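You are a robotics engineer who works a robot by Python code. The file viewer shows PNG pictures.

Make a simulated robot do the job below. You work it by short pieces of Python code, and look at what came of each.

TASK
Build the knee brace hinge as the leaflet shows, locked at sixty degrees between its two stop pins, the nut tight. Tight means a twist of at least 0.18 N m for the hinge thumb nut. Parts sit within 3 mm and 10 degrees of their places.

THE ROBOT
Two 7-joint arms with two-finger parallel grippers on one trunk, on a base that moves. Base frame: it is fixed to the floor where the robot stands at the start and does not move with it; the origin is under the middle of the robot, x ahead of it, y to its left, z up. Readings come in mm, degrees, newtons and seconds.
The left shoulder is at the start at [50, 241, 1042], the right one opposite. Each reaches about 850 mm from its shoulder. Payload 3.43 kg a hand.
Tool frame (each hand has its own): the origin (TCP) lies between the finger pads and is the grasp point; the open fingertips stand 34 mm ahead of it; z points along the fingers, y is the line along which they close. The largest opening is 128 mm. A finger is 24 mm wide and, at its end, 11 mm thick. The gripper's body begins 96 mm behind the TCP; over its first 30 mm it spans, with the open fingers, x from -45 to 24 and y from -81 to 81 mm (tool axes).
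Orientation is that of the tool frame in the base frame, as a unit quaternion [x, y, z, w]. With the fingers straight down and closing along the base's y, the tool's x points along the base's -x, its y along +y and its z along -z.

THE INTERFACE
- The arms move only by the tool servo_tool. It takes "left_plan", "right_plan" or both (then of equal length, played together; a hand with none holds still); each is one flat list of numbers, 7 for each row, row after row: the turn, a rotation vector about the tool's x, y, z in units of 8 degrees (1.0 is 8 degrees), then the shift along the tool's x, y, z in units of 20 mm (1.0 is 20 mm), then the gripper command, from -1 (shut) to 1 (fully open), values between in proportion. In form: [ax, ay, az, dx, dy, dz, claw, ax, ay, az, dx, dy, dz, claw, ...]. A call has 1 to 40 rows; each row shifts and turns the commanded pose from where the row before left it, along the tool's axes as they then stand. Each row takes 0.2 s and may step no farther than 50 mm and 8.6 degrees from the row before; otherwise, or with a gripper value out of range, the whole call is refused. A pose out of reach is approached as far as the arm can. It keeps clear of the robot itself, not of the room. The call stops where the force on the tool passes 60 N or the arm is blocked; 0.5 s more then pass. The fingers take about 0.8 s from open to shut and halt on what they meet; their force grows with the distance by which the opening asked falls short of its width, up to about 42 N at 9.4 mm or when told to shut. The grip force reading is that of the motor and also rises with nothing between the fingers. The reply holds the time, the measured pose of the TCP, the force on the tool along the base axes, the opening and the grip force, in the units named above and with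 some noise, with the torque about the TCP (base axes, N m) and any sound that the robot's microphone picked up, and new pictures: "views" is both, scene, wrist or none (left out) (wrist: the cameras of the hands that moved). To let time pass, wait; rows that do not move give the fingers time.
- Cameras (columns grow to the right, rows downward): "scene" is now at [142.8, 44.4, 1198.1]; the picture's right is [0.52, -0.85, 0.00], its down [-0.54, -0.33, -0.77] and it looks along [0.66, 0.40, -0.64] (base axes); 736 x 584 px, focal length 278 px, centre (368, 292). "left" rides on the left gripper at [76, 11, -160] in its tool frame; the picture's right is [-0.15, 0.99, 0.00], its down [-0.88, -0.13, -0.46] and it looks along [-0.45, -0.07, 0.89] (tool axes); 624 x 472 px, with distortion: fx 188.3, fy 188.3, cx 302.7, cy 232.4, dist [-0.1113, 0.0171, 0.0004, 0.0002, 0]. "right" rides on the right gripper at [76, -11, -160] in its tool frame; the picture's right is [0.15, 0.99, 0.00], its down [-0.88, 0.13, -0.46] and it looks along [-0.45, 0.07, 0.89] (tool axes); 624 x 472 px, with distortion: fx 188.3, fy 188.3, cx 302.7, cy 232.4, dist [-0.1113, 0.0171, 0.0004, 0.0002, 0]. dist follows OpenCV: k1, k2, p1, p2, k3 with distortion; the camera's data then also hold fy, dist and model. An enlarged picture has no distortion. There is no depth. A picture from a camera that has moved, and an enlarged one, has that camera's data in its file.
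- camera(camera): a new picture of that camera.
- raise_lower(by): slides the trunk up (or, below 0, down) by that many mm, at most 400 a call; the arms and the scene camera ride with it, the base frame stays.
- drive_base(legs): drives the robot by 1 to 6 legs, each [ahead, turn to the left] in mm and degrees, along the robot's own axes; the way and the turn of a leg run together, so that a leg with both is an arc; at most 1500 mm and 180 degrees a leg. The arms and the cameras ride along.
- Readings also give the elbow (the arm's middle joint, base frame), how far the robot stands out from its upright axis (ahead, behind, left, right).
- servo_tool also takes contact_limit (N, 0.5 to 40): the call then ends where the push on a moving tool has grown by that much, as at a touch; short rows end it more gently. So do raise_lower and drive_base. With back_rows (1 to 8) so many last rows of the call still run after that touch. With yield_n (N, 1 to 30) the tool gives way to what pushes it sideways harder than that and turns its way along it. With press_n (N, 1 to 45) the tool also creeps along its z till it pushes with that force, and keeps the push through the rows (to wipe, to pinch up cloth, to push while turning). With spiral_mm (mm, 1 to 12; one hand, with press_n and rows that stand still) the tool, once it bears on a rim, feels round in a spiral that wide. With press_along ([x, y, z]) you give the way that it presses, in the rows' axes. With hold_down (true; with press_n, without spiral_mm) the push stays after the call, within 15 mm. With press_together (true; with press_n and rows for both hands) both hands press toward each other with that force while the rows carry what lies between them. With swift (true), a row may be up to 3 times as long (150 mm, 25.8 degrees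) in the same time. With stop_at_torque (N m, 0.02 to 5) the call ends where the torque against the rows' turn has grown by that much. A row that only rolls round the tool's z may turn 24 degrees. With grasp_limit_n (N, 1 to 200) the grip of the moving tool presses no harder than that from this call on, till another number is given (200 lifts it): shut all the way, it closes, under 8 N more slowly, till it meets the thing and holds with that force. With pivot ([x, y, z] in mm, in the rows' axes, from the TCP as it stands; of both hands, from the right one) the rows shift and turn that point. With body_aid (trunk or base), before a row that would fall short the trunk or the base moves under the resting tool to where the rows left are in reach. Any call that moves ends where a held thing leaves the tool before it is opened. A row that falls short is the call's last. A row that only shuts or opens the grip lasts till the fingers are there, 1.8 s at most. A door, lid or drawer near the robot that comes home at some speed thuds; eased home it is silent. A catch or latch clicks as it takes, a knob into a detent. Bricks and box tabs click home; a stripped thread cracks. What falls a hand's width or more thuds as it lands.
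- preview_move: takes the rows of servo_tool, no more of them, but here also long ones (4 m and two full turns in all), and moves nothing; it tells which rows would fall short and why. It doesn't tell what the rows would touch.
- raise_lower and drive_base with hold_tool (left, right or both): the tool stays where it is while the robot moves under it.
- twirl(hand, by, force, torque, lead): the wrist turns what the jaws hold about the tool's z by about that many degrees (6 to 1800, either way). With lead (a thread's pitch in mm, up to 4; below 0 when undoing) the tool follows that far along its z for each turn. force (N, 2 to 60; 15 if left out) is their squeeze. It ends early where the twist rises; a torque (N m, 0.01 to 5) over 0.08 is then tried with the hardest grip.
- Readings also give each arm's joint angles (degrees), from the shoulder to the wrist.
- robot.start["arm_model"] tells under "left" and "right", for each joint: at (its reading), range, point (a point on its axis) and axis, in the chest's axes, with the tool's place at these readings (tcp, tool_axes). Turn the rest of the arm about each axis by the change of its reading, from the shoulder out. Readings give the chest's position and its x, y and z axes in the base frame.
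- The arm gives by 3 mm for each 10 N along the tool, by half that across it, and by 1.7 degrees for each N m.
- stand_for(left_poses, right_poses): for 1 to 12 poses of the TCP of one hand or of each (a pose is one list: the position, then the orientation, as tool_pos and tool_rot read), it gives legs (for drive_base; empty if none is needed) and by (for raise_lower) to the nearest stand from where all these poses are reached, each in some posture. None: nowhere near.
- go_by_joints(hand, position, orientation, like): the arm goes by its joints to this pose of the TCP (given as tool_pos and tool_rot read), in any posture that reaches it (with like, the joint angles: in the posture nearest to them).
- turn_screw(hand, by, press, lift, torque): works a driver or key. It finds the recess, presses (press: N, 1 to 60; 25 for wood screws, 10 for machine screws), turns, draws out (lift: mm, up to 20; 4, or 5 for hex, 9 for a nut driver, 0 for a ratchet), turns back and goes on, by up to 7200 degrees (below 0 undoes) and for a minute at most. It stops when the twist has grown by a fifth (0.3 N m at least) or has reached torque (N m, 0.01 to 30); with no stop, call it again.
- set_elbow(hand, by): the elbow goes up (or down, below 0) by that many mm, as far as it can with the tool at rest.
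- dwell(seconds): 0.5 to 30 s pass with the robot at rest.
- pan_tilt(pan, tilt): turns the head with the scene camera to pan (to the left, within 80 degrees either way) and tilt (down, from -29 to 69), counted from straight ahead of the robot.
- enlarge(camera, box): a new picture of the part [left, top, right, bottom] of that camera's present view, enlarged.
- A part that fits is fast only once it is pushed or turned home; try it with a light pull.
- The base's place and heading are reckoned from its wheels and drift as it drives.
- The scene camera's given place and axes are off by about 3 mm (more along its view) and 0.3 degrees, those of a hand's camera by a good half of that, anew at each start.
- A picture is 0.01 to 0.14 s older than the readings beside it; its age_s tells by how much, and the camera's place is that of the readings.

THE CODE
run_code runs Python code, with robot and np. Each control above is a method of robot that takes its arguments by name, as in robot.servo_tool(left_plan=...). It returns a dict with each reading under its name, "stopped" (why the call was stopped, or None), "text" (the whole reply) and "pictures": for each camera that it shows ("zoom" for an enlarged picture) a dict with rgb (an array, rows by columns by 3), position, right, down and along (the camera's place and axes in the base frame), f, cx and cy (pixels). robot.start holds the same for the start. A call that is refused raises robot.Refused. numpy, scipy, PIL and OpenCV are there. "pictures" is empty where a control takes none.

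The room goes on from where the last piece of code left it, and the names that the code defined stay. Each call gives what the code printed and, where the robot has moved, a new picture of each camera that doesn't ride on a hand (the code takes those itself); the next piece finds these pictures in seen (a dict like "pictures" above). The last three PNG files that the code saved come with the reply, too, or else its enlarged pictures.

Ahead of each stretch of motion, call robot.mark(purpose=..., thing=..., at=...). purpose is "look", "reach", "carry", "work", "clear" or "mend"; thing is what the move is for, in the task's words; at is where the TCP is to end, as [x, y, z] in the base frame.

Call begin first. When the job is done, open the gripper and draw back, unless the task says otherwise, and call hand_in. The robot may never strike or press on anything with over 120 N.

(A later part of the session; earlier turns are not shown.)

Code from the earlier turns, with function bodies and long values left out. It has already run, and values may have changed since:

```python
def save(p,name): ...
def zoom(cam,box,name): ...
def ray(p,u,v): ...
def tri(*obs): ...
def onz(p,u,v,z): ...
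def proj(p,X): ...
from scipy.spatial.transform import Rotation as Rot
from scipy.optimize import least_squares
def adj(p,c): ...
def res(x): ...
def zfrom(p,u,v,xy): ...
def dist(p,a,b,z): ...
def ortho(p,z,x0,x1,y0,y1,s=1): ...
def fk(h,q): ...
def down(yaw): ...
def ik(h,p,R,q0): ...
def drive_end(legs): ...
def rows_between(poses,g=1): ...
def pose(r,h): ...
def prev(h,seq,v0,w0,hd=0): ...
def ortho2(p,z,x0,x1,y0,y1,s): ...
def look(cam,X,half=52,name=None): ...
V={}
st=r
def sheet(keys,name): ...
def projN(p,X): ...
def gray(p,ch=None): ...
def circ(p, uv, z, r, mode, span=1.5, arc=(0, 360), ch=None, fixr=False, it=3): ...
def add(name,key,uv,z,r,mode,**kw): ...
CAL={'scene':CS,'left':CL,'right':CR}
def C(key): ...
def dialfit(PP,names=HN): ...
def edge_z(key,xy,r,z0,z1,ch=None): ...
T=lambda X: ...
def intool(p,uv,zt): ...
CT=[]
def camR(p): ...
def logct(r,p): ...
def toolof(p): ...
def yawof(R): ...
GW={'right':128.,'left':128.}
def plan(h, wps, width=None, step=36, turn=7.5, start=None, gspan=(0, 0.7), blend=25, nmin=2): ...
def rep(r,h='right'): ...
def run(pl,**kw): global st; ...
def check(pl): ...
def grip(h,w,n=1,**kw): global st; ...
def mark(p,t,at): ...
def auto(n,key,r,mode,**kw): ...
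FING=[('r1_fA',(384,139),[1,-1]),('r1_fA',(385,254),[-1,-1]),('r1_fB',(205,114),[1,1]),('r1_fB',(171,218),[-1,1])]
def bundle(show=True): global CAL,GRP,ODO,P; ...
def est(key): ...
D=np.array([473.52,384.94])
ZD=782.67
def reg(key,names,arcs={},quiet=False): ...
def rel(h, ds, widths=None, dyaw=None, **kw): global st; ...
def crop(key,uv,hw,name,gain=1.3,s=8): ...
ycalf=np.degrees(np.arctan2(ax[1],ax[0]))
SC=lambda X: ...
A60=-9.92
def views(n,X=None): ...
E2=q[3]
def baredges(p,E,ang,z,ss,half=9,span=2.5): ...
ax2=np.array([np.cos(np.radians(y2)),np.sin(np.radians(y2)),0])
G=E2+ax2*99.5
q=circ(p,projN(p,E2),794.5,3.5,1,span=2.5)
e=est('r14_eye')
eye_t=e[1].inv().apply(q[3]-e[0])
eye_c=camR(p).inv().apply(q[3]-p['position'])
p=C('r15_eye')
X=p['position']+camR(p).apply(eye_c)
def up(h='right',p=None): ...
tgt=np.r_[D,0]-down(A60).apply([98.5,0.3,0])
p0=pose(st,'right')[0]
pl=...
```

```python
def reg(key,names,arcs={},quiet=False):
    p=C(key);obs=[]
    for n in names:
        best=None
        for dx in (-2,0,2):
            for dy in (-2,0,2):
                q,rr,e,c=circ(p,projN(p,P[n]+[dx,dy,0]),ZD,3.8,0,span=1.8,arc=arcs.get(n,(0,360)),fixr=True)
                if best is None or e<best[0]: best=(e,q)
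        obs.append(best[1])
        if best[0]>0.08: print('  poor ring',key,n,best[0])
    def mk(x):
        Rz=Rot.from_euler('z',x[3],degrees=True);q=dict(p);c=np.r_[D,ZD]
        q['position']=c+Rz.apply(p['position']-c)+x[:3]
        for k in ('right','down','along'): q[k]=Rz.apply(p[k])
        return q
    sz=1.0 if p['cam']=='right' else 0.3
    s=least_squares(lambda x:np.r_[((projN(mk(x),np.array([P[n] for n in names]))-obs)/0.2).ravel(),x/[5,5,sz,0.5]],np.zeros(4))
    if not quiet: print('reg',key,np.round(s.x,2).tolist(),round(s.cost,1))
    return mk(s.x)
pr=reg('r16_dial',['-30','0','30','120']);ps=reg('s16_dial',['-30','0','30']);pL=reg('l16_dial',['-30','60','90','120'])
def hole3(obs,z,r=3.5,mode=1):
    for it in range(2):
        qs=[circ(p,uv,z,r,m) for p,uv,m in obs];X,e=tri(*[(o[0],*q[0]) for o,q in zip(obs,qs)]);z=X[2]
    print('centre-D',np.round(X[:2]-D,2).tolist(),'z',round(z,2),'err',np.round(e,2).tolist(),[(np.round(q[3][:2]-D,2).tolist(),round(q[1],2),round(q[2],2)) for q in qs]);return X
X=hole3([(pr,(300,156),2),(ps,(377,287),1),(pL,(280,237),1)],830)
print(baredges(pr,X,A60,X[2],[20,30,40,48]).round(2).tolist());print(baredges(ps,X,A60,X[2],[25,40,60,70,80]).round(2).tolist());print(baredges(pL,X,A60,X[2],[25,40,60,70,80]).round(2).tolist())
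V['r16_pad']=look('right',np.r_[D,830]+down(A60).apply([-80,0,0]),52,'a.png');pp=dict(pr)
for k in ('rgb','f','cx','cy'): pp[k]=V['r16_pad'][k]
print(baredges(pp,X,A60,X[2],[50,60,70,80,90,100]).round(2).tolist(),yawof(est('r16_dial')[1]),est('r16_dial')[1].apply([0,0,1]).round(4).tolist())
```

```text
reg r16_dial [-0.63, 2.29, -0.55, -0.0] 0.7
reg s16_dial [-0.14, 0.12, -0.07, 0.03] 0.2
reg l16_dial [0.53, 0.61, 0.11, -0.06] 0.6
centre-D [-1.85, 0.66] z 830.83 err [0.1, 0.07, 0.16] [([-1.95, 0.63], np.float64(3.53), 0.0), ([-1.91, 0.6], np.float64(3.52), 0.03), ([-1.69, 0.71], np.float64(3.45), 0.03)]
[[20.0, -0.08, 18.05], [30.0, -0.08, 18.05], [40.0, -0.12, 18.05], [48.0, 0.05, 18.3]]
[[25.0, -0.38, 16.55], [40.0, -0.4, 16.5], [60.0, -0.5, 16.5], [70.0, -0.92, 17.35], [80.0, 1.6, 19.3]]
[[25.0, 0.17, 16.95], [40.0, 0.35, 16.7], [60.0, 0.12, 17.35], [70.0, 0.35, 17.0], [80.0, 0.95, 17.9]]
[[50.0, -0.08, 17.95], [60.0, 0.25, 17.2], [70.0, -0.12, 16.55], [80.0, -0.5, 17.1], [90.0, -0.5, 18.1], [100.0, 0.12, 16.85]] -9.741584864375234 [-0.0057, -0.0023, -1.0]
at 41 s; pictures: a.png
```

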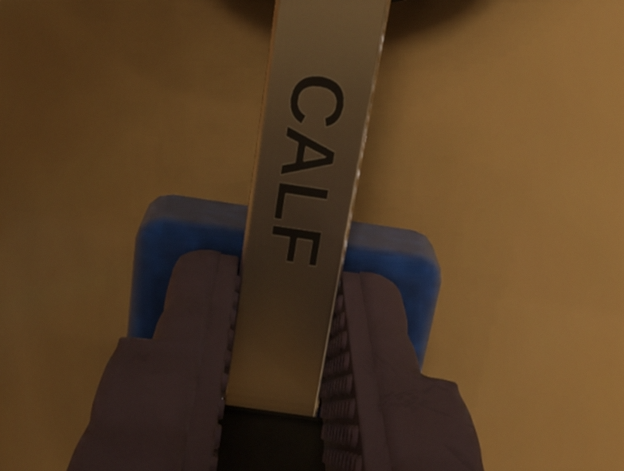

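```python
rel('right',[[1.3,-0.42,-2.5],[0.62,-0.2,-2.5]])
views(17,[D[0]+8,D[1],810])
pr=reg('r17_dial',['-30','0','30','120']);ps=reg('s17_dial',['-30','0','30']);pL=reg('l17_dial',['-30','90','120'])
Xg=np.r_[D,825.8];X=hole3([(pr,projN(pr,Xg),2),(ps,projN(ps,Xg),1),(pL,projN(pL,Xg),1)],825.8)
```

```text
stop None | [574.2, 367.6, 854.6] yaw -9.64 z [-0.002, 0.0002, -1.0] F [0.1, 0.2, -1.4] T [0.01, 0.1, 0.01] w 17.2 g 41.8 q [104.7, 20.7, -99.0, 98.5, -76.7, 84.4, -74.4] chest [155.2, 266.0, 1042.0]
{"right joints allow a turn about the tool's z of": [270.0, -100.0]}
reg r17_dial [0.01, 2.36, 0.37, -0.01] 0.8
reg s17_dial [-0.17, 0.25, -0.06, 0.01] 0.2
reg l17_dial [0.45, 0.61, 0.07, -0.05] 0.3
centre-D [1.27, 0.46] z 825.98 err [0.09, 0.09, 0.13] [([1.18, 0.47], np.float64(3.52), 0.0), ([1.23, 0.37], np.float64(3.53), 0.03), ([1.4, 0.51], np.float64(3.44), 0.04)]
at 42 s; pictures: scene, a.png, b.png
```

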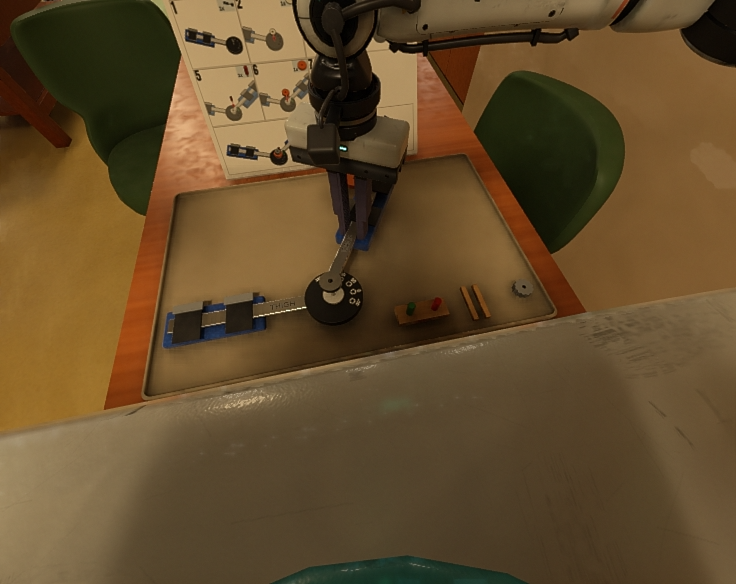

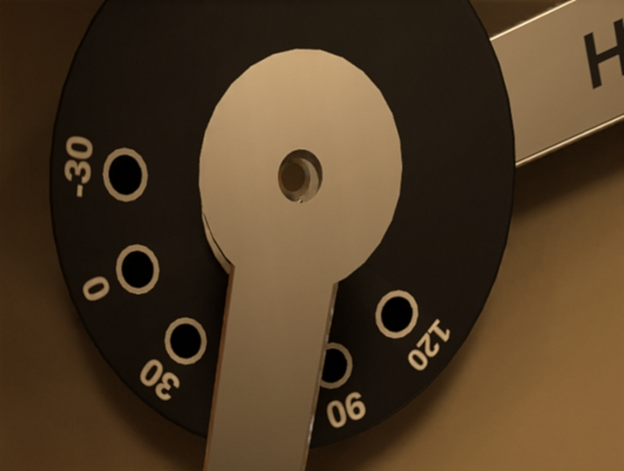

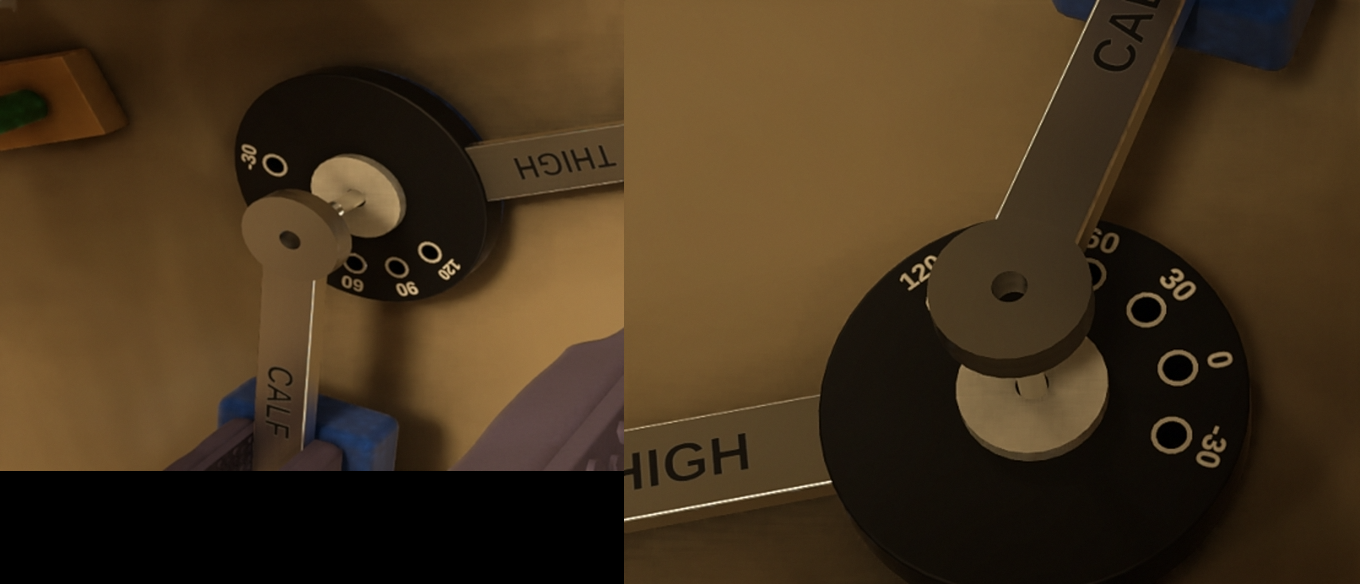

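```python
rel('right',[[-1.0,-0.45,-1.5],[0,0,-2],[0,0,-3],[0,0,-4]],contact_limit=5)
views(18,[D[0]+8,D[1],805])
pr=reg('r18_dial',['-30','0','30','120']);ps=reg('s18_dial',['-30','0','30']);pL=reg('l18_dial',['-30','90','120'])
Xg=np.r_[D,815.5+st['right_tool_pos'][2]-844.1];X=hole3([(pr,projN(pr,Xg),2),(ps,projN(ps,Xg),1),(pL,projN(pL,Xg),1)],Xg[2])
print(circ(pr,projN(pr,Xg),Xg[2],16,-1,arc=(60,280))[3][:2]-D)
```

```text
stop None | [571.3, 366.2, 842.1] yaw -9.87 z [-0.0022, -0.0018, -1.0] F [1.2, 0.1, -2.6] T [0.02, 0.09, 0.02] w 17.2 g 42.1 q [103.7, 20.8, -99.7, 99.3, -77.9, 83.3, -73.7] chest [155.2, 266.0, 1042.0]
{"right joints allow a turn about the tool's z of": [270.0, -100.0]}
reg r18_dial [-0.29, 0.83, -0.82, 0.01] 1.0
reg s18_dial [-0.1, 0.25, -0.07, 0.04] 0.5
reg l18_dial [0.43, 0.4, -0.02, -0.04] 0.1
centre-D [-0.56, -0.62] z 814.46 err [0.05, 0.11, 0.16] [([-0.59, -0.64], np.float64(3.52), 0.0), ([-0.77, -0.7], np.float64(3.55), 0.03), ([-0.48, -0.51], np.float64(3.41), 0.15)]
[-0.8 -0.6]
at 43 s; pictures: scene, a.png, b.png
```

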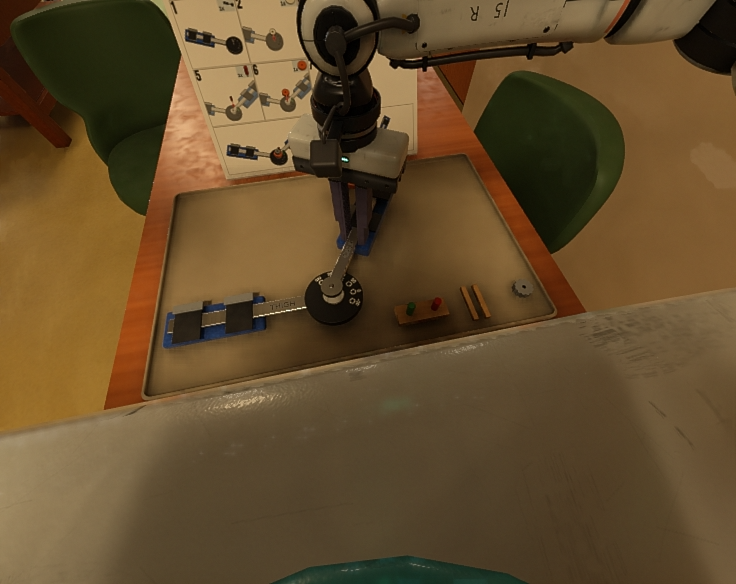

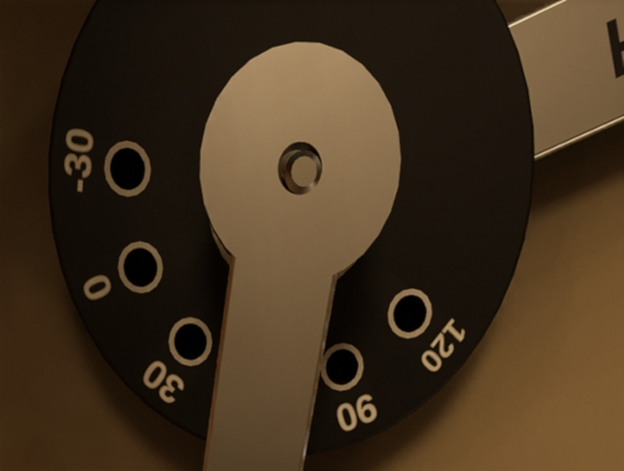

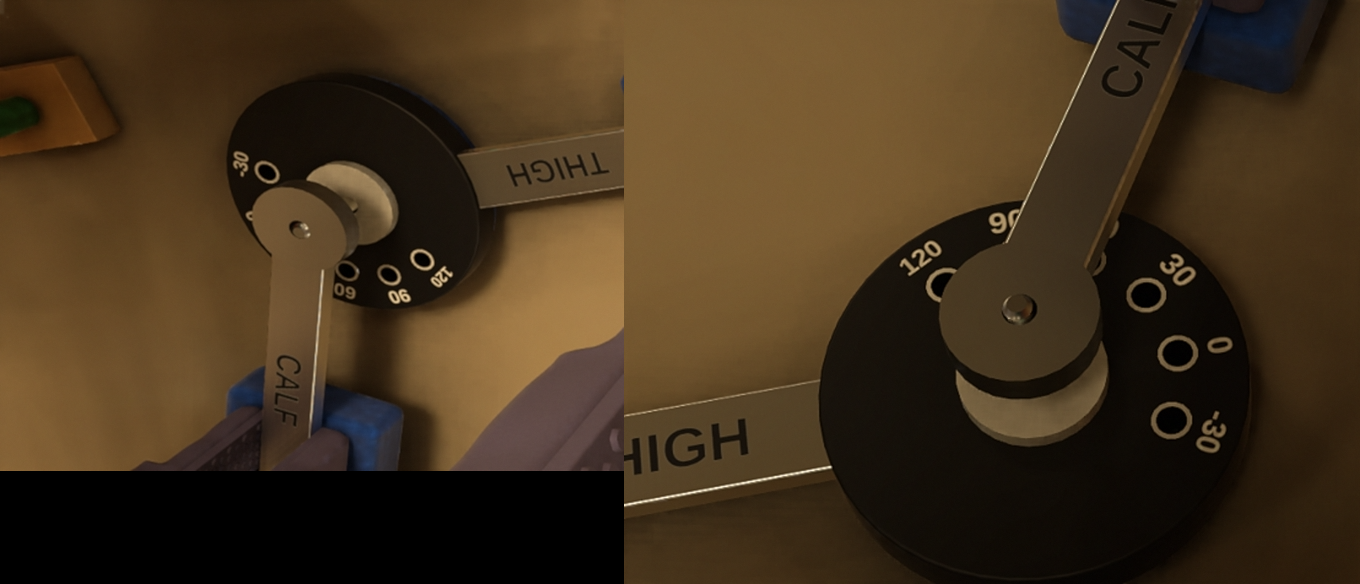

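```python
rel('right',[[0.4,0.35,-3],[0,0,-4],[0,0,-4],[0,0,-4],[0,0,-3],[0,0,-2],[0,0,-1]],contact_limit=5)
views(19,[D[0]+8,D[1],797])
pr=reg('r19_dial',['-30','0','30','120']);ps=reg('s19_dial',['-30','0','30']);pL=reg('l19_dial',['-30','90','120'])
Xg=np.r_[D,st['right_tool_pos'][2]-28]
print(circ(pr,projN(pr,Xg),Xg[2],16,-1,arc=(60,280)))
```

```text
stop None | [571.4, 367.8, 823.2] yaw -9.76 z [-0.0002, -0.002, -1.0] F [0.8, 0.4, 2.0] T [-0.1, 0.1, 0.0] w 17.2 g 41.6 q [102.0, 20.5, -101.0, 99.5, -80.1, 81.8, -73.2] chest [155.0, 266.0, 1042.0]
{"right joints allow a turn about the tool's z of": [270.0, -100.0]}
  poor ring r19_dial -30 0.08216283724616313
reg r19_dial [-0.1, 0.95, -1.24, 0.17] 2.3
reg s19_dial [-0.18, 0.19, -0.08, 0.02] 0.4
reg l19_dial [0.38, 0.57, 0.1, -0.04] 0.4
(array([293.7, 180.5]), np.float64(15.992077674326483), 0.02929522909793647, array([473.9, 384.5, 795.2]))
at 45 s; pictures: scene, a.png, b.png
```

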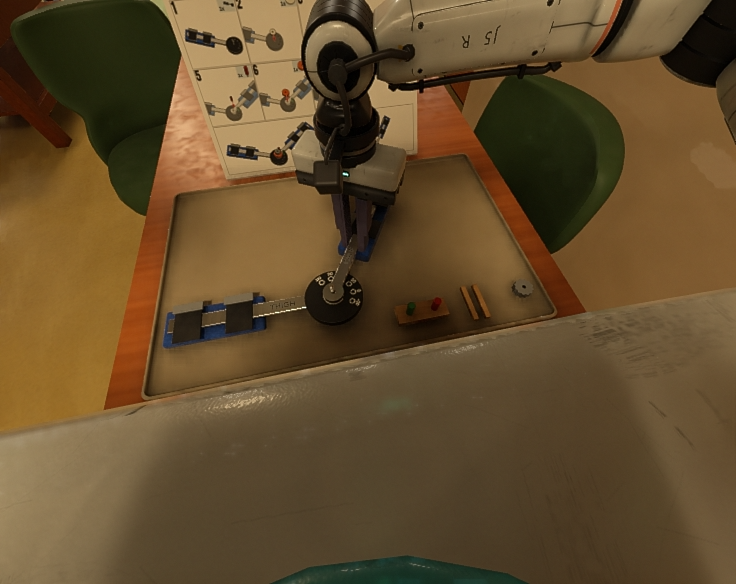

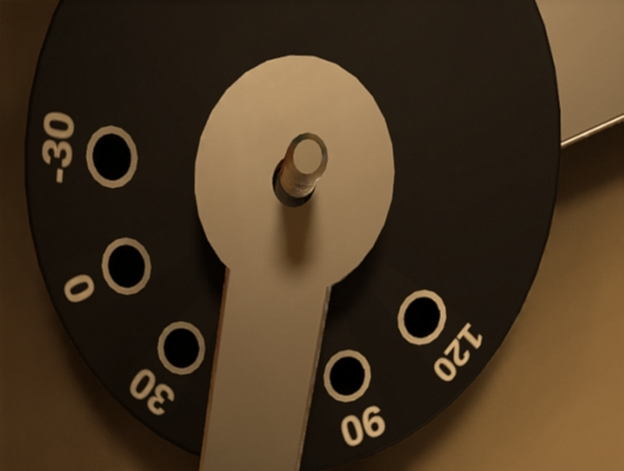

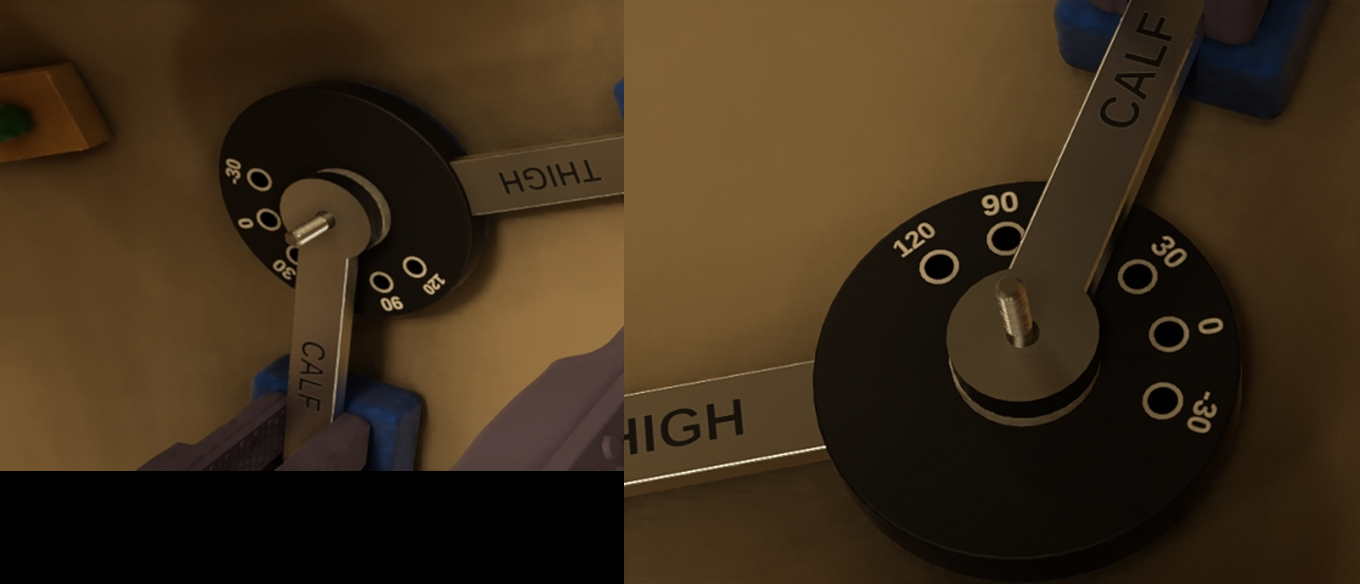

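```python
pr=reg('r19_dial',['0','30','90','120'])
print(circ(pr,projN(pr,Xg),795,16,-1,arc=(60,280))[3][:2]-D)
print(baredges(pr,np.r_[D,795],A60,795,[18,22,27,32,38,42]).round(2).tolist())
print(baredges(ps,np.r_[D,795],A60,795,[22,27,40,60,75]).round(2).tolist())
for k in ['r2_pins']:
    p=C(k)
    for n,ch in (('green',[1,-1,0]),('red',[-1,2,0])): print(n,circ(p,projN(p,P[n]-[0,0,1]),800.2,6,1,ch=ch,arc=(0,150)))
```

```text
reg r19_dial [-0.1, 0.95, -1.19, 0.14] 2.2
[ 0.3 -0.4]
[[18.0, -0.03, 17.25], [22.0, -0.07, 17.25], [27.0, -0.02, 22.15], [32.0, -0.38, 17.95], [38.0, -0.38, 17.95], [42.0, -0.38, 17.95]]
[[22.0, -1.03, 17.25], [27.0, -0.7, 17.9], [40.0, -1.85, 19.0], [60.0, -1.85, 19.0], [75.0, -0.65, 17.9]]
green (array([402.9, 247.2]), np.float64(5.987454092020902), 0.02950500197866024, array([464.2, 264. , 800.2]))
red (array([213.8, 223. ]), np.float64(5.929408083791627), 0.029904166919966002, array([478. , 226.3, 800.2]))
at 45 s; pictures: none, as the robot has not moved
```

```python
rel('right',[[0,0.35,0.4]])
views(20,[D[0]+8,D[1],797])
pr=reg('r20_dial',['0','30','90','120'])
print(circ(pr,projN(pr,Xg),795,16,-1,arc=(60,280))[3][:2]-D)
print(baredges(pr,np.r_[D,795],A60,795,[18,22,32,38,42]).round(2).tolist())
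```

```text
stop None | [571.4, 367.9, 823.2] yaw -9.76 z [-0.0003, -0.004, -1.0] F [-2.2, -0.8, 1.7] T [-0.16, 0.0, -0.05] w 17.2 g 42.5 q [101.9, 20.4, -101.0, 99.3, -80.0, 81.8, -73.3] chest [154.9, 266.0, 1042.0]
{"right joints allow a turn about the tool's z of": [270.0, -100.0]}
reg r20_dial [1.05, 1.71, -0.49, -0.01] 1.6
[ 0.4 -0.4]
[[18.0, -0.4, 17.9], [22.0, -0.07, 17.25], [32.0, -0.42, 17.95], [38.0, -0.4, 18.0], [42.0, -0.42, 18.05]]
at 45 s; pictures: scene, a.png, b.png
```

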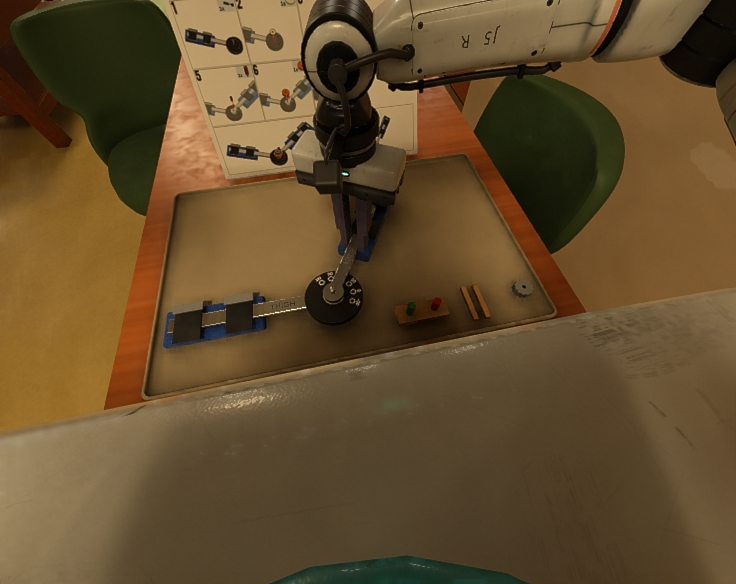

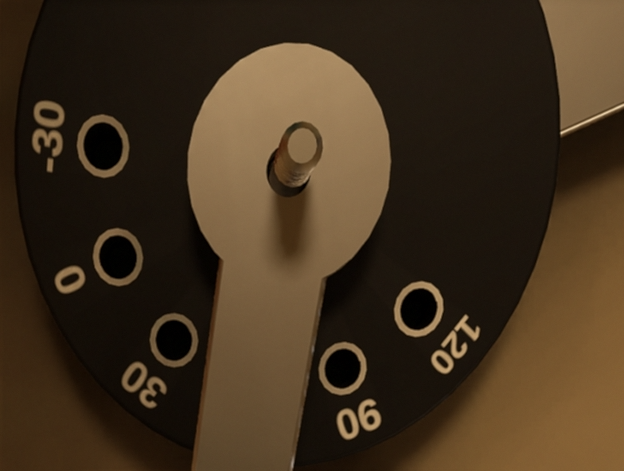

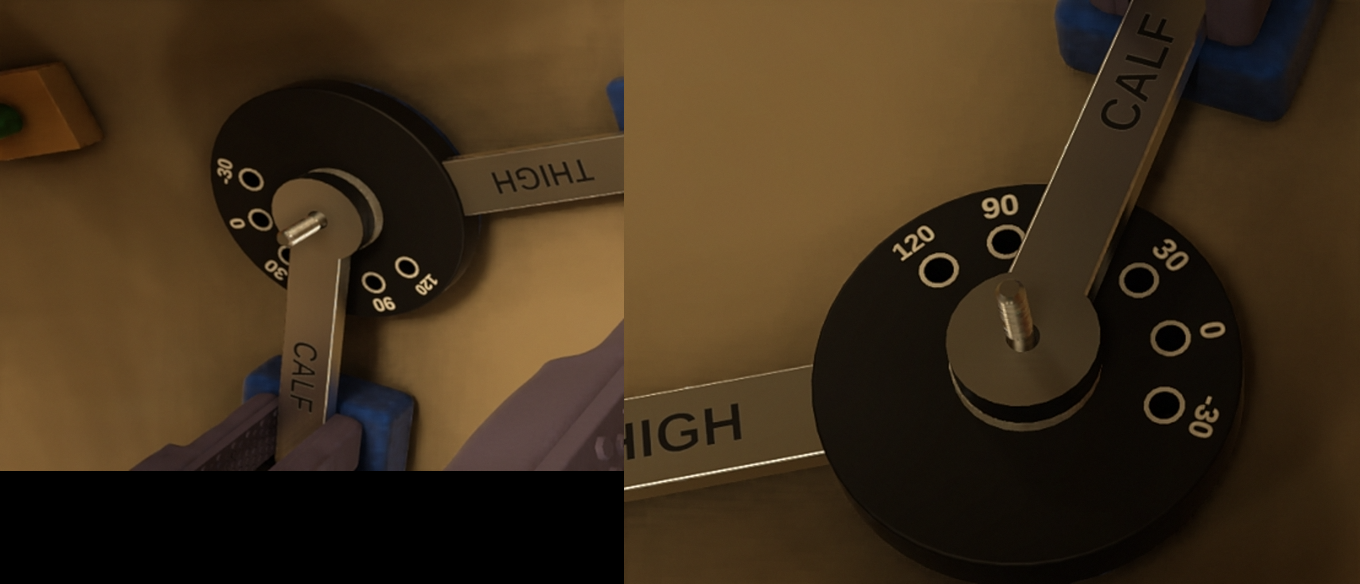

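```python
p0=pose(st,'right')[0];g=P['green']
mark('clear','calf bar',[p0[0],p0[1],860])
grip('right',26)
pl=plan('right',[[p0[0],p0[1],862,A60],[g[0],g[1],862,3],[g[0],g[1],843,3]],blend=18,start=up());check(pl)
mark('reach','green stop pin',[g[0],g[1],826]);run(pl)
V['r21_pins']=look('right',g,52,'a.png');logct(st,V['r21_pins'])
V['r21_dial']=look('right',P['30']);V['s21_pins']=look('scene',g,45);sheet(['r21_dial','s21_pins'],'b.png')
```

```text
stop None | [571.5, 367.9, 823.1] yaw -9.87 z [0.0015, -0.0062, -1.0] F [0.4, 0.3, -0.1] T [0.0, -0.01, -0.02] w 26.4 g 0.1 q [101.9, 20.4, -101.0, 99.4, -80.0, 81.9, -73.2] chest [155.1, 266.0, 1042.0]
{'left_mean force': [-0.06, 0.12, -0.05], 'right_mean force': [-0.51, 0.1, 0.31], "right joints allow a turn about the tool's z of": [270.0, -100.0]}
8 rows every row is in reach
stop None | [465.4, 263.0, 843.1] yaw 3.09 z [0.0, 0.0, -1.0] F [0.9, -0.2, 0.2] T [0.01, -0.01, -0.01] w 26.4 g 0.0 q [106.2, 35.6, -97.5, 133.4, -78.9, 82.6, -67.0] chest [154.9, 266.4, 1043.3]
{"right joints allow a turn about the tool's z of": [280.0, -100.0]}
at 48 s; pictures: scene, a.png, b.png
```

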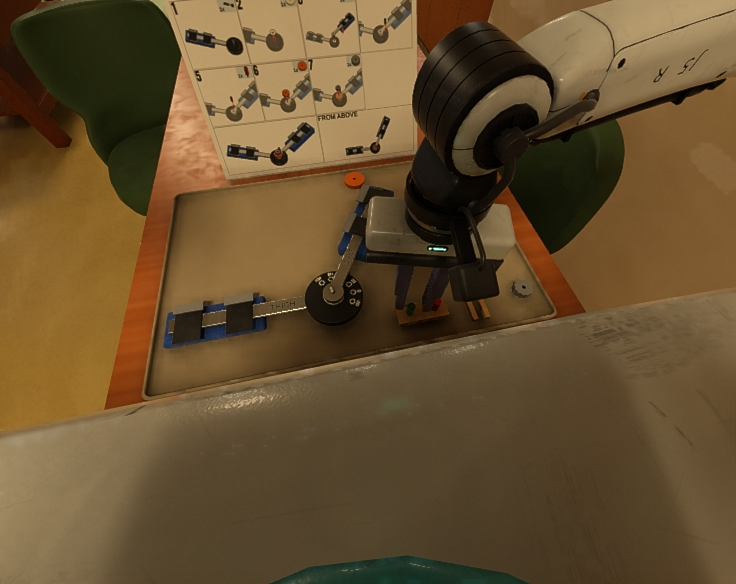

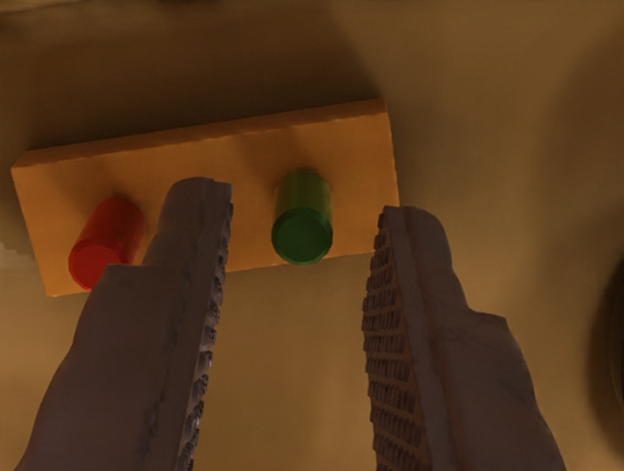

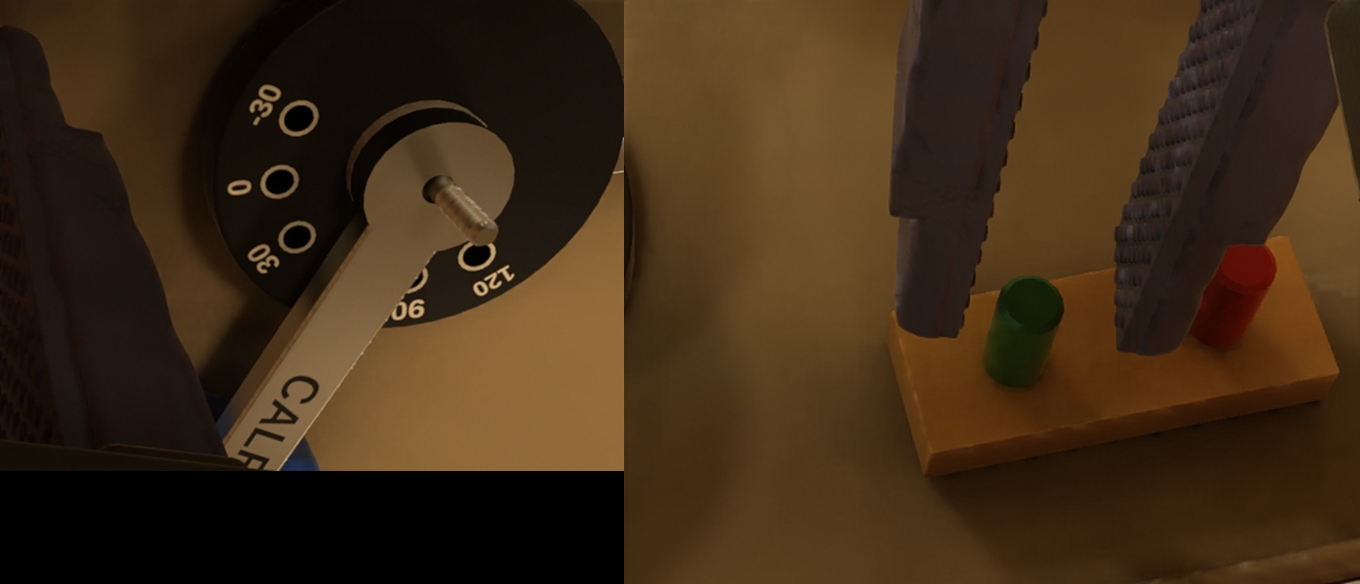

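```python
FC=[(k,uv,sg,128.0) for k,uv,sg in FING]+[('r21_pins',(231,183),[1,-1],26.4),('r21_pins',(385,206),[1,1],26.4),('r2_wn',(180,205),[1,-1],49.9),('r2_wn',(460,246),[1,1],49.9),('r13_pad',(227,162),[1,-1],31.9),('r13_pad',(412,190),[1,1],31.9)]
RCT=Rot.concatenate([c[1] for c in CT]).mean()*Rot.from_rotvec(np.radians(CAL['right'][3:]))
def f(x):
    R=Rot.from_rotvec([0,0,np.radians(x[5])])*RCT;r=[]
    for k,uv,sg,w_ in FC:
        d=R.inv().apply(np.array([sg[0]*x[3],sg[1]*(w_/2+x[4]),34])-x[:3]);p=V[k];r+=[p['cx']+p['f']*d[0]/d[2]-uv[0],p['cy']+p['f']*d[1]/d[2]-uv[1]]
    return np.array(r)
s=least_squares(f,[76,-11,-160,11.6,0.8,0]);print(s.x.round(2).tolist(),s.fun.round(1));TCT=s.x[:3]
def tool2(p):
    R=camR(p)*RCT.inv();return p['position']-R.apply(TCT),R
p=C('r21_pins');e=tool2(p);print(e[0],est('r21_pins')[0])
q=circ(p,(302,236),800.2,6,1,ch=[1,-1,0],arc=(-90,90));print(q,e[1].inv().apply(q[3]-e[0]))
pr=reg('r21_dial',['-30','0','30']);print(tool2(pr)[0]);print(baredges(pr,np.r_[D,795],A60,794.8,[22,27,32,38,50,60,70]).round(2).tolist())
print('at washer stop',tool2(reg('r7_dial',['-30','90','120']))[0],'calf down',tool2(reg('r20_dial',['0','30','90','120']))[0])
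```

```text
[75.58, -9.34, -159.07, 11.65, 1.06, -0.0] [-0.3 -0.1 -0.9 -0.7 -1.6 -0.7  0.1  0.8  0.1  1.   0.7 -0.4 -0.5  0.3  0.4 -1.4  1.2  1.8  0.6 -0.4]
[465.9 263.3 841.8] [463.9 263.2 843.1]
(array([301.6, 236.3]), np.float64(5.934646493390096), 0.02952520946483972, array([465.2, 263.4, 800.2])) [ 0.7  0.2 41.6]
reg r21_dial [-0.46, 0.81, -0.98, -0.0] 0.7
[465.4 264.1 840.8]
[[22.0, -0.15, 19.3], [27.0, 0.55, 20.7], [32.0, 0.75, 21.1], [38.0, -0.85, 17.9], [50.0, -0.08, 16.55], [60.0, -0.08, 16.55], [70.0, -0.75, 17.9]]
reg r7_dial [-0.82, -0.1, -0.72, -0.01] 0.3
reg r20_dial [1.05, 1.71, -0.49, -0.01] 1.6
at washer stop [474.7 385.6 816.9] calf down [573.2 367.3 821.2]
at 48 s; pictures: none, as the robot has not moved
```

```python
rel('right',[[-0.3,0.1,-6],[-0.2,0,-7],[0,0,-4.0]],widths=[22,20,20])
grip('right',0,grasp_limit_n=25)
V['r22_pins']=look('right',g,40,'a.png');V['s22_pins']=look('scene',g,45,'b.png')
p=C('r22_pins');e=tool2(p);q=circ(p,projN(p,g),800.2,6,1,ch=[1,-1,0],arc=(-60,60),span=2.5,fixr=True);print(e[0],q,e[1].inv().apply(q[3]-e[0]))
```

```text
stop None | [465.0, 262.6, 825.9] yaw 3.09 z [0.0, 0.0, -1.0] F [0.0, 0.3, 0.1] T [-0.03, 0.03, -0.01] w 20.2 g 0.0 q [104.1, 35.5, -99.3, 133.8, -82.2, 81.5, -66.5] chest [155.0, 266.4, 1043.3]
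{"right joints allow a turn about the tool's z of": [240.0, -100.0]}
stop None | [464.9, 263.1, 826.0] yaw 3.09 z [-0.0001, 0.002, -1.0] F [-0.6, 0.8, -0.3] T [0.03, 0.0, -0.03] w 10.6 g 22.0 q [104.0, 35.6, -99.3, 133.9, -82.3, 81.3, -66.5] chest [154.9, 266.4, 1043.3]
{'left_mean force': [0.11, -0.33, -0.11], 'right_mean force': [0.14, 0.38, 0.07], "right joints allow a turn about the tool's z of": [240.0, -100.0]}
[465.7 263.5 822.8] (array([295.5, 229.2]), 6, 0.032549788758942544, array([464.4, 263.2, 800.2])) [ 1.2 -0.2 22.6]
at 50 s; pictures: scene, a.png, b.png
```

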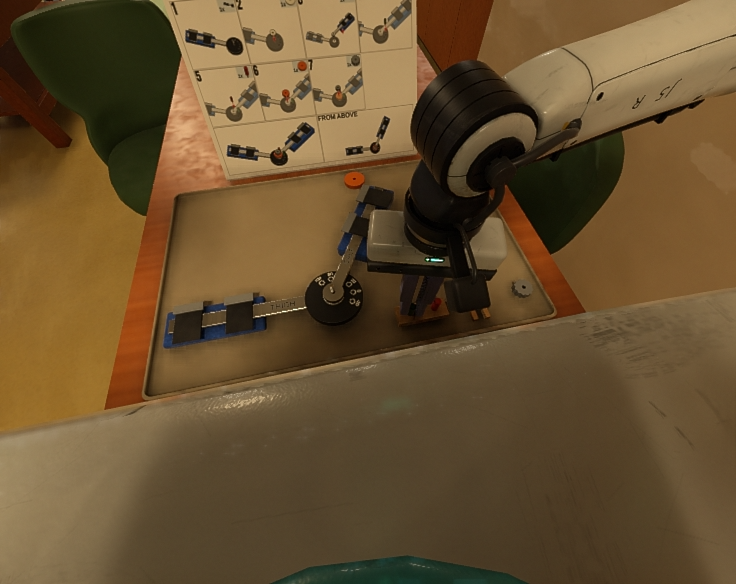

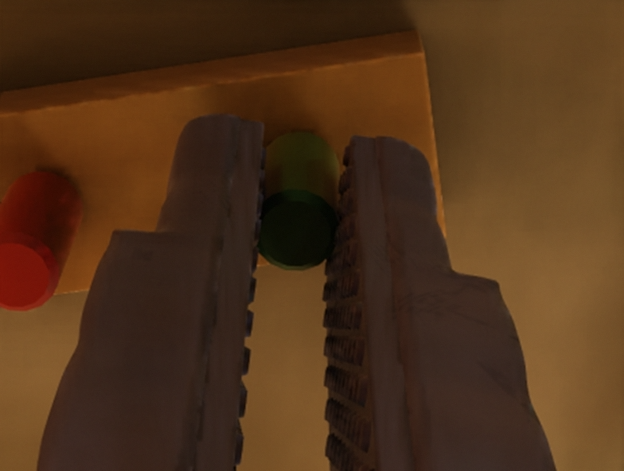

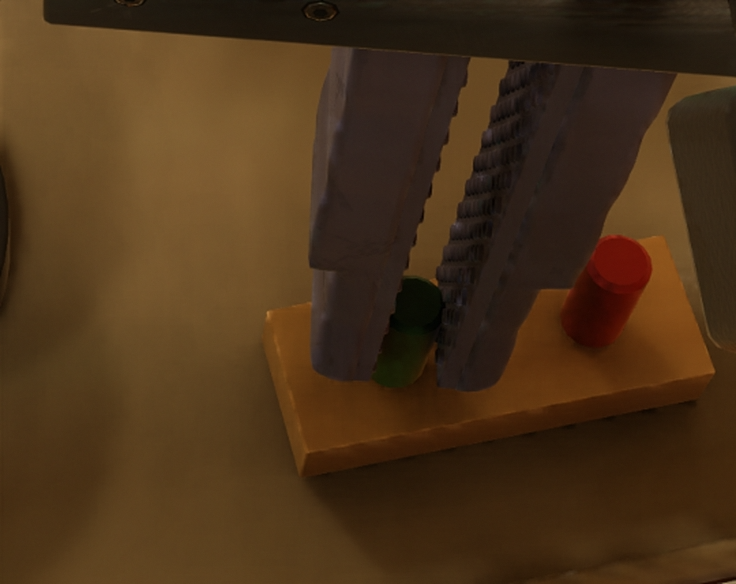

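```python
p0=pose(st,'right')[0];h=P['30'];t=h+[0.6,-0.6,0]
mark('carry','green stop pin',[h[0],h[1],834])
def lifted(wps,first=(3,6,9),**kw):
    # straight, slow first rows, then the planned path
    s0=up();dz=sum(first);pl=plan('right',wps,start=(s0[0]+[0,0,dz],s0[1]),**kw)
    pl['rows']=sum([[0,0,0,0,0,-d/20,GW['right']/64-1] for d in first],[])+pl['rows'];return pl
pl=lifted([[p0[0],p0[1],859,3],[t[0],t[1],859,3],[t[0],t[1],851,3]],blend=20,step=28);check(pl);run(pl)
views(23,[h[0],h[1],795])
```

```text
10 rows every row is in reach
stop None | [497.7, 364.1, 849.4] yaw 3.09 z [0.0, 0.0, -1.0] F [-0.3, -0.7, -0.6] T [0.01, 0.0, -0.02] w 10.5 g 22.7 q [105.4, 18.9, -97.2, 111.2, -77.0, 82.8, -72.8] chest [154.6, 265.3, 1041.7]
{"right joints allow a turn about the tool's z of": [290.0, -100.0]}
at 53 s; pictures: scene, a.png, b.png
```

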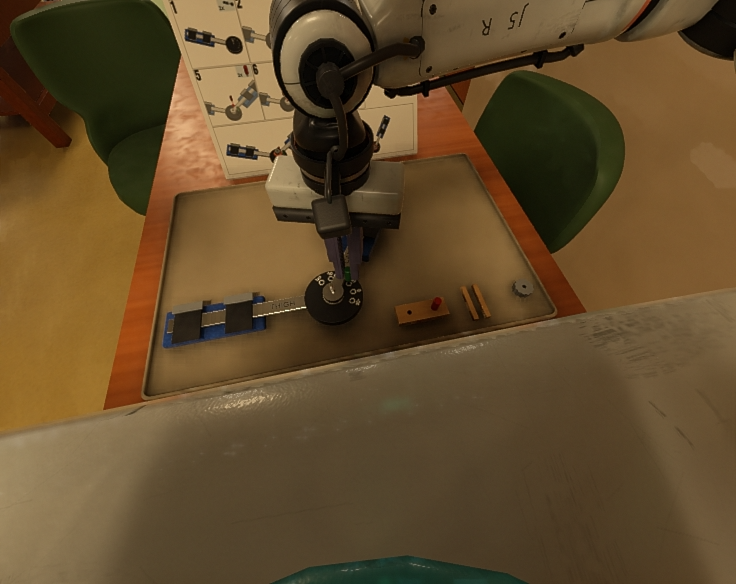

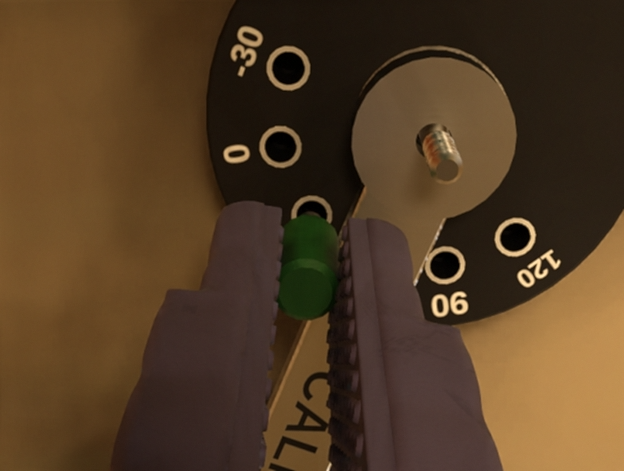

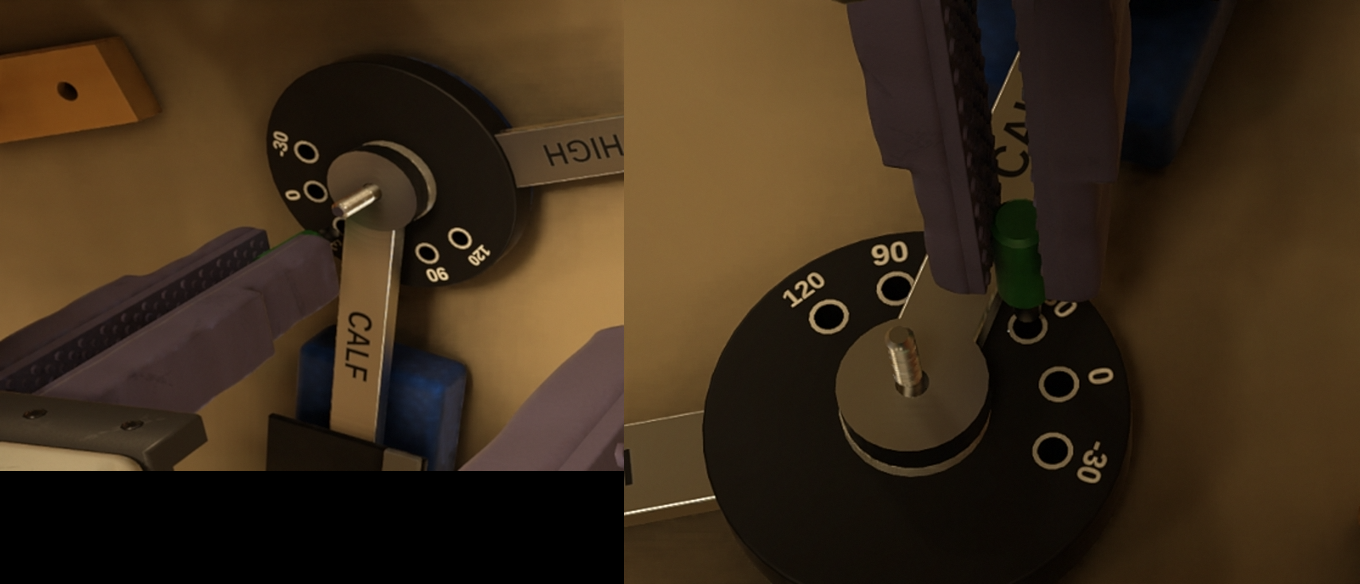

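```python
pr=reg('r23_dial',['-30','0','120']);ps=reg('s23_dial',['-30','0','120']);pL=reg('l23_dial',['-30','90','120'])
e=tool2(pr);print(e[0],e[1].apply([0,0,1]).round(4).tolist())
top=e[0]+e[1].apply([1.2,-0.2,22.6]);print('top by tool',top,(top-h)[:2].round(2).tolist())
for dz in (-1,0,1):
    z=top[2]+dz
    a=circ(pr,projN(pr,top),z,6,1,ch=[1,-1,0],arc=(-55,55),fixr=True);b=circ(ps,projN(ps,top),z,6,1,ch=[1,-1,0],arc=(-25,70),fixr=True)
    bt=top-[0,0,24.6]
    c=circ(pr,projN(pr,bt),z-24.6,6,1,ch=[1,-1,0],arc=(120,250),fixr=True);d=circ(ps,projN(ps,bt),z-24.6,6,1,ch=[1,-1,0],arc=(130,260),fixr=True)
    print(dz,[((x[3]-h)[:2].round(2).tolist(),round(x[2],2)) for x in (a,b,c,d)])
sheet([crop('r23_dial',(310,250),75,None,2.2,4),crop('s23_dial',(398,275),75,None,2.5,4),crop('l23_dial',(325,235),37,None,2.5,8)],'a.png')
```

```text
reg r23_dial [0.51, -0.3, -0.02, 0.01] 0.1
reg s23_dial [-0.1, 0.21, -0.11, 0.06] 0.3
reg l23_dial [0.46, 0.47, 0.01, -0.07] 0.2
[498.3 364.2 847.9] [-0.0028, -0.0001, -1.0]
top by tool [497.1 364.  825.3] [-0.29, -1.02]
-1 [([0.06, -0.99], 0.03), ([0.15, -1.12], 0.12), ([0.34, -0.56], 0.03), ([0.65, -0.47], 0.05)]
0 [([-0.37, -1.06], 0.03), ([-0.46, -1.38], 0.13), ([0.02, -0.63], 0.06), ([0.09, -0.65], 0.04)]
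1 [([-0.81, -1.14], 0.03), ([-1.09, -1.58], 0.13), ([-0.3, -0.7], 0.06), ([-0.46, -0.82], 0.05)]
at 53 s; pictures: a.png
```

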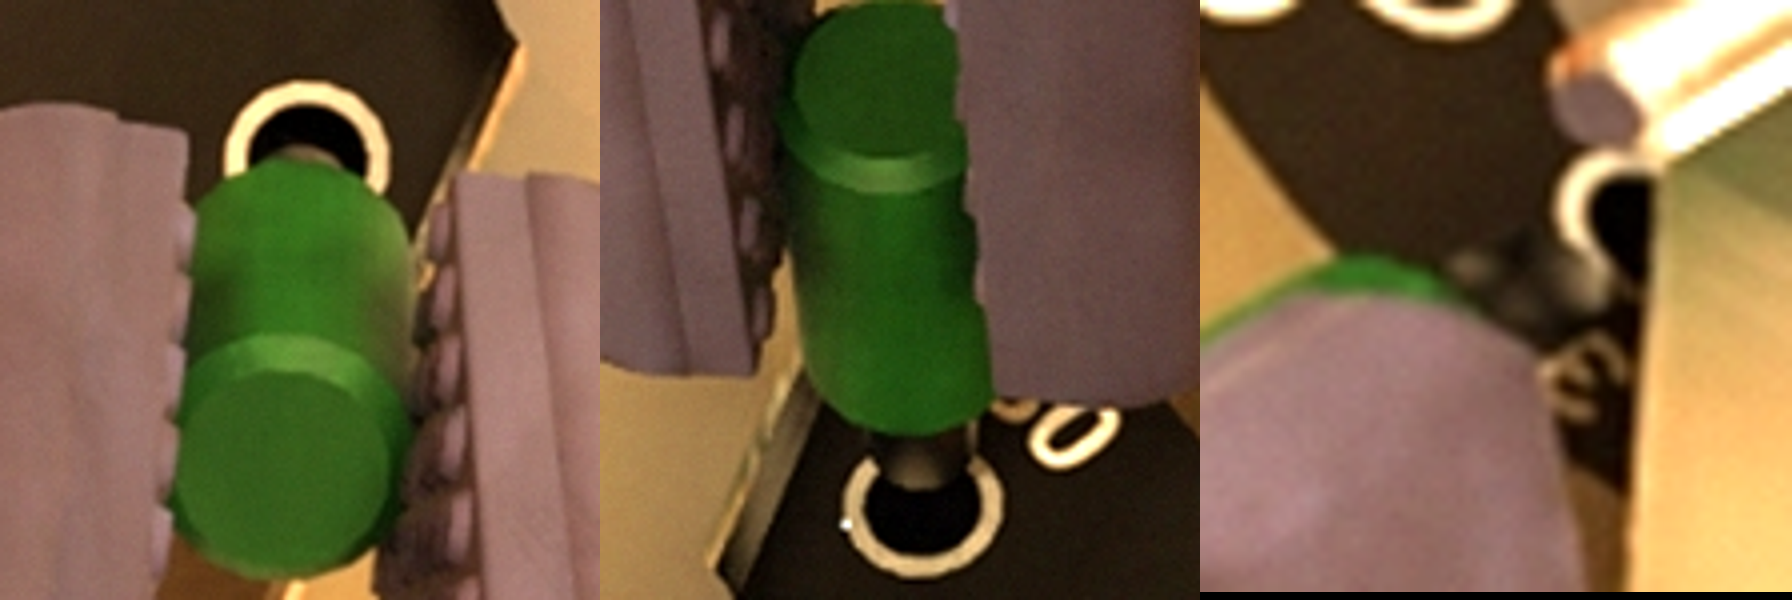

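```python
X,er=tri((pL,337.4,233.6),(ps,401,316));print(X-h,er)
rel('right',[[0,0.1,-3],[0,0,-3],[0,0.2,-2],[0,0.1,-3],[0,0,-3],[0,0,-3],[0,0,-2]],contact_limit=6)
views(24,[h[0],h[1],795])
pr=reg('r24_dial',['-30','0','120']);print(tool2(pr)[0])
```

```text
[0.5 0.2 4.5] [0.5 0.5]
stop None | [498.1, 364.3, 831.5] yaw 3.09 z [0.0, 0.0, -1.0] F [0.1, 0.6, 2.0] T [0.03, 0.01, 0.03] w 10.5 g 22.3 q [103.7, 18.7, -98.7, 111.4, -79.3, 81.4, -72.3] chest [154.6, 265.4, 1041.8]
{"right joints allow a turn about the tool's z of": [290.0, -100.0]}
reg r24_dial [-0.0, 0.49, 0.13, 0.03] 0.3
[498.9 364.8 830.6]
at 55 s; pictures: scene, a.png, b.png
```

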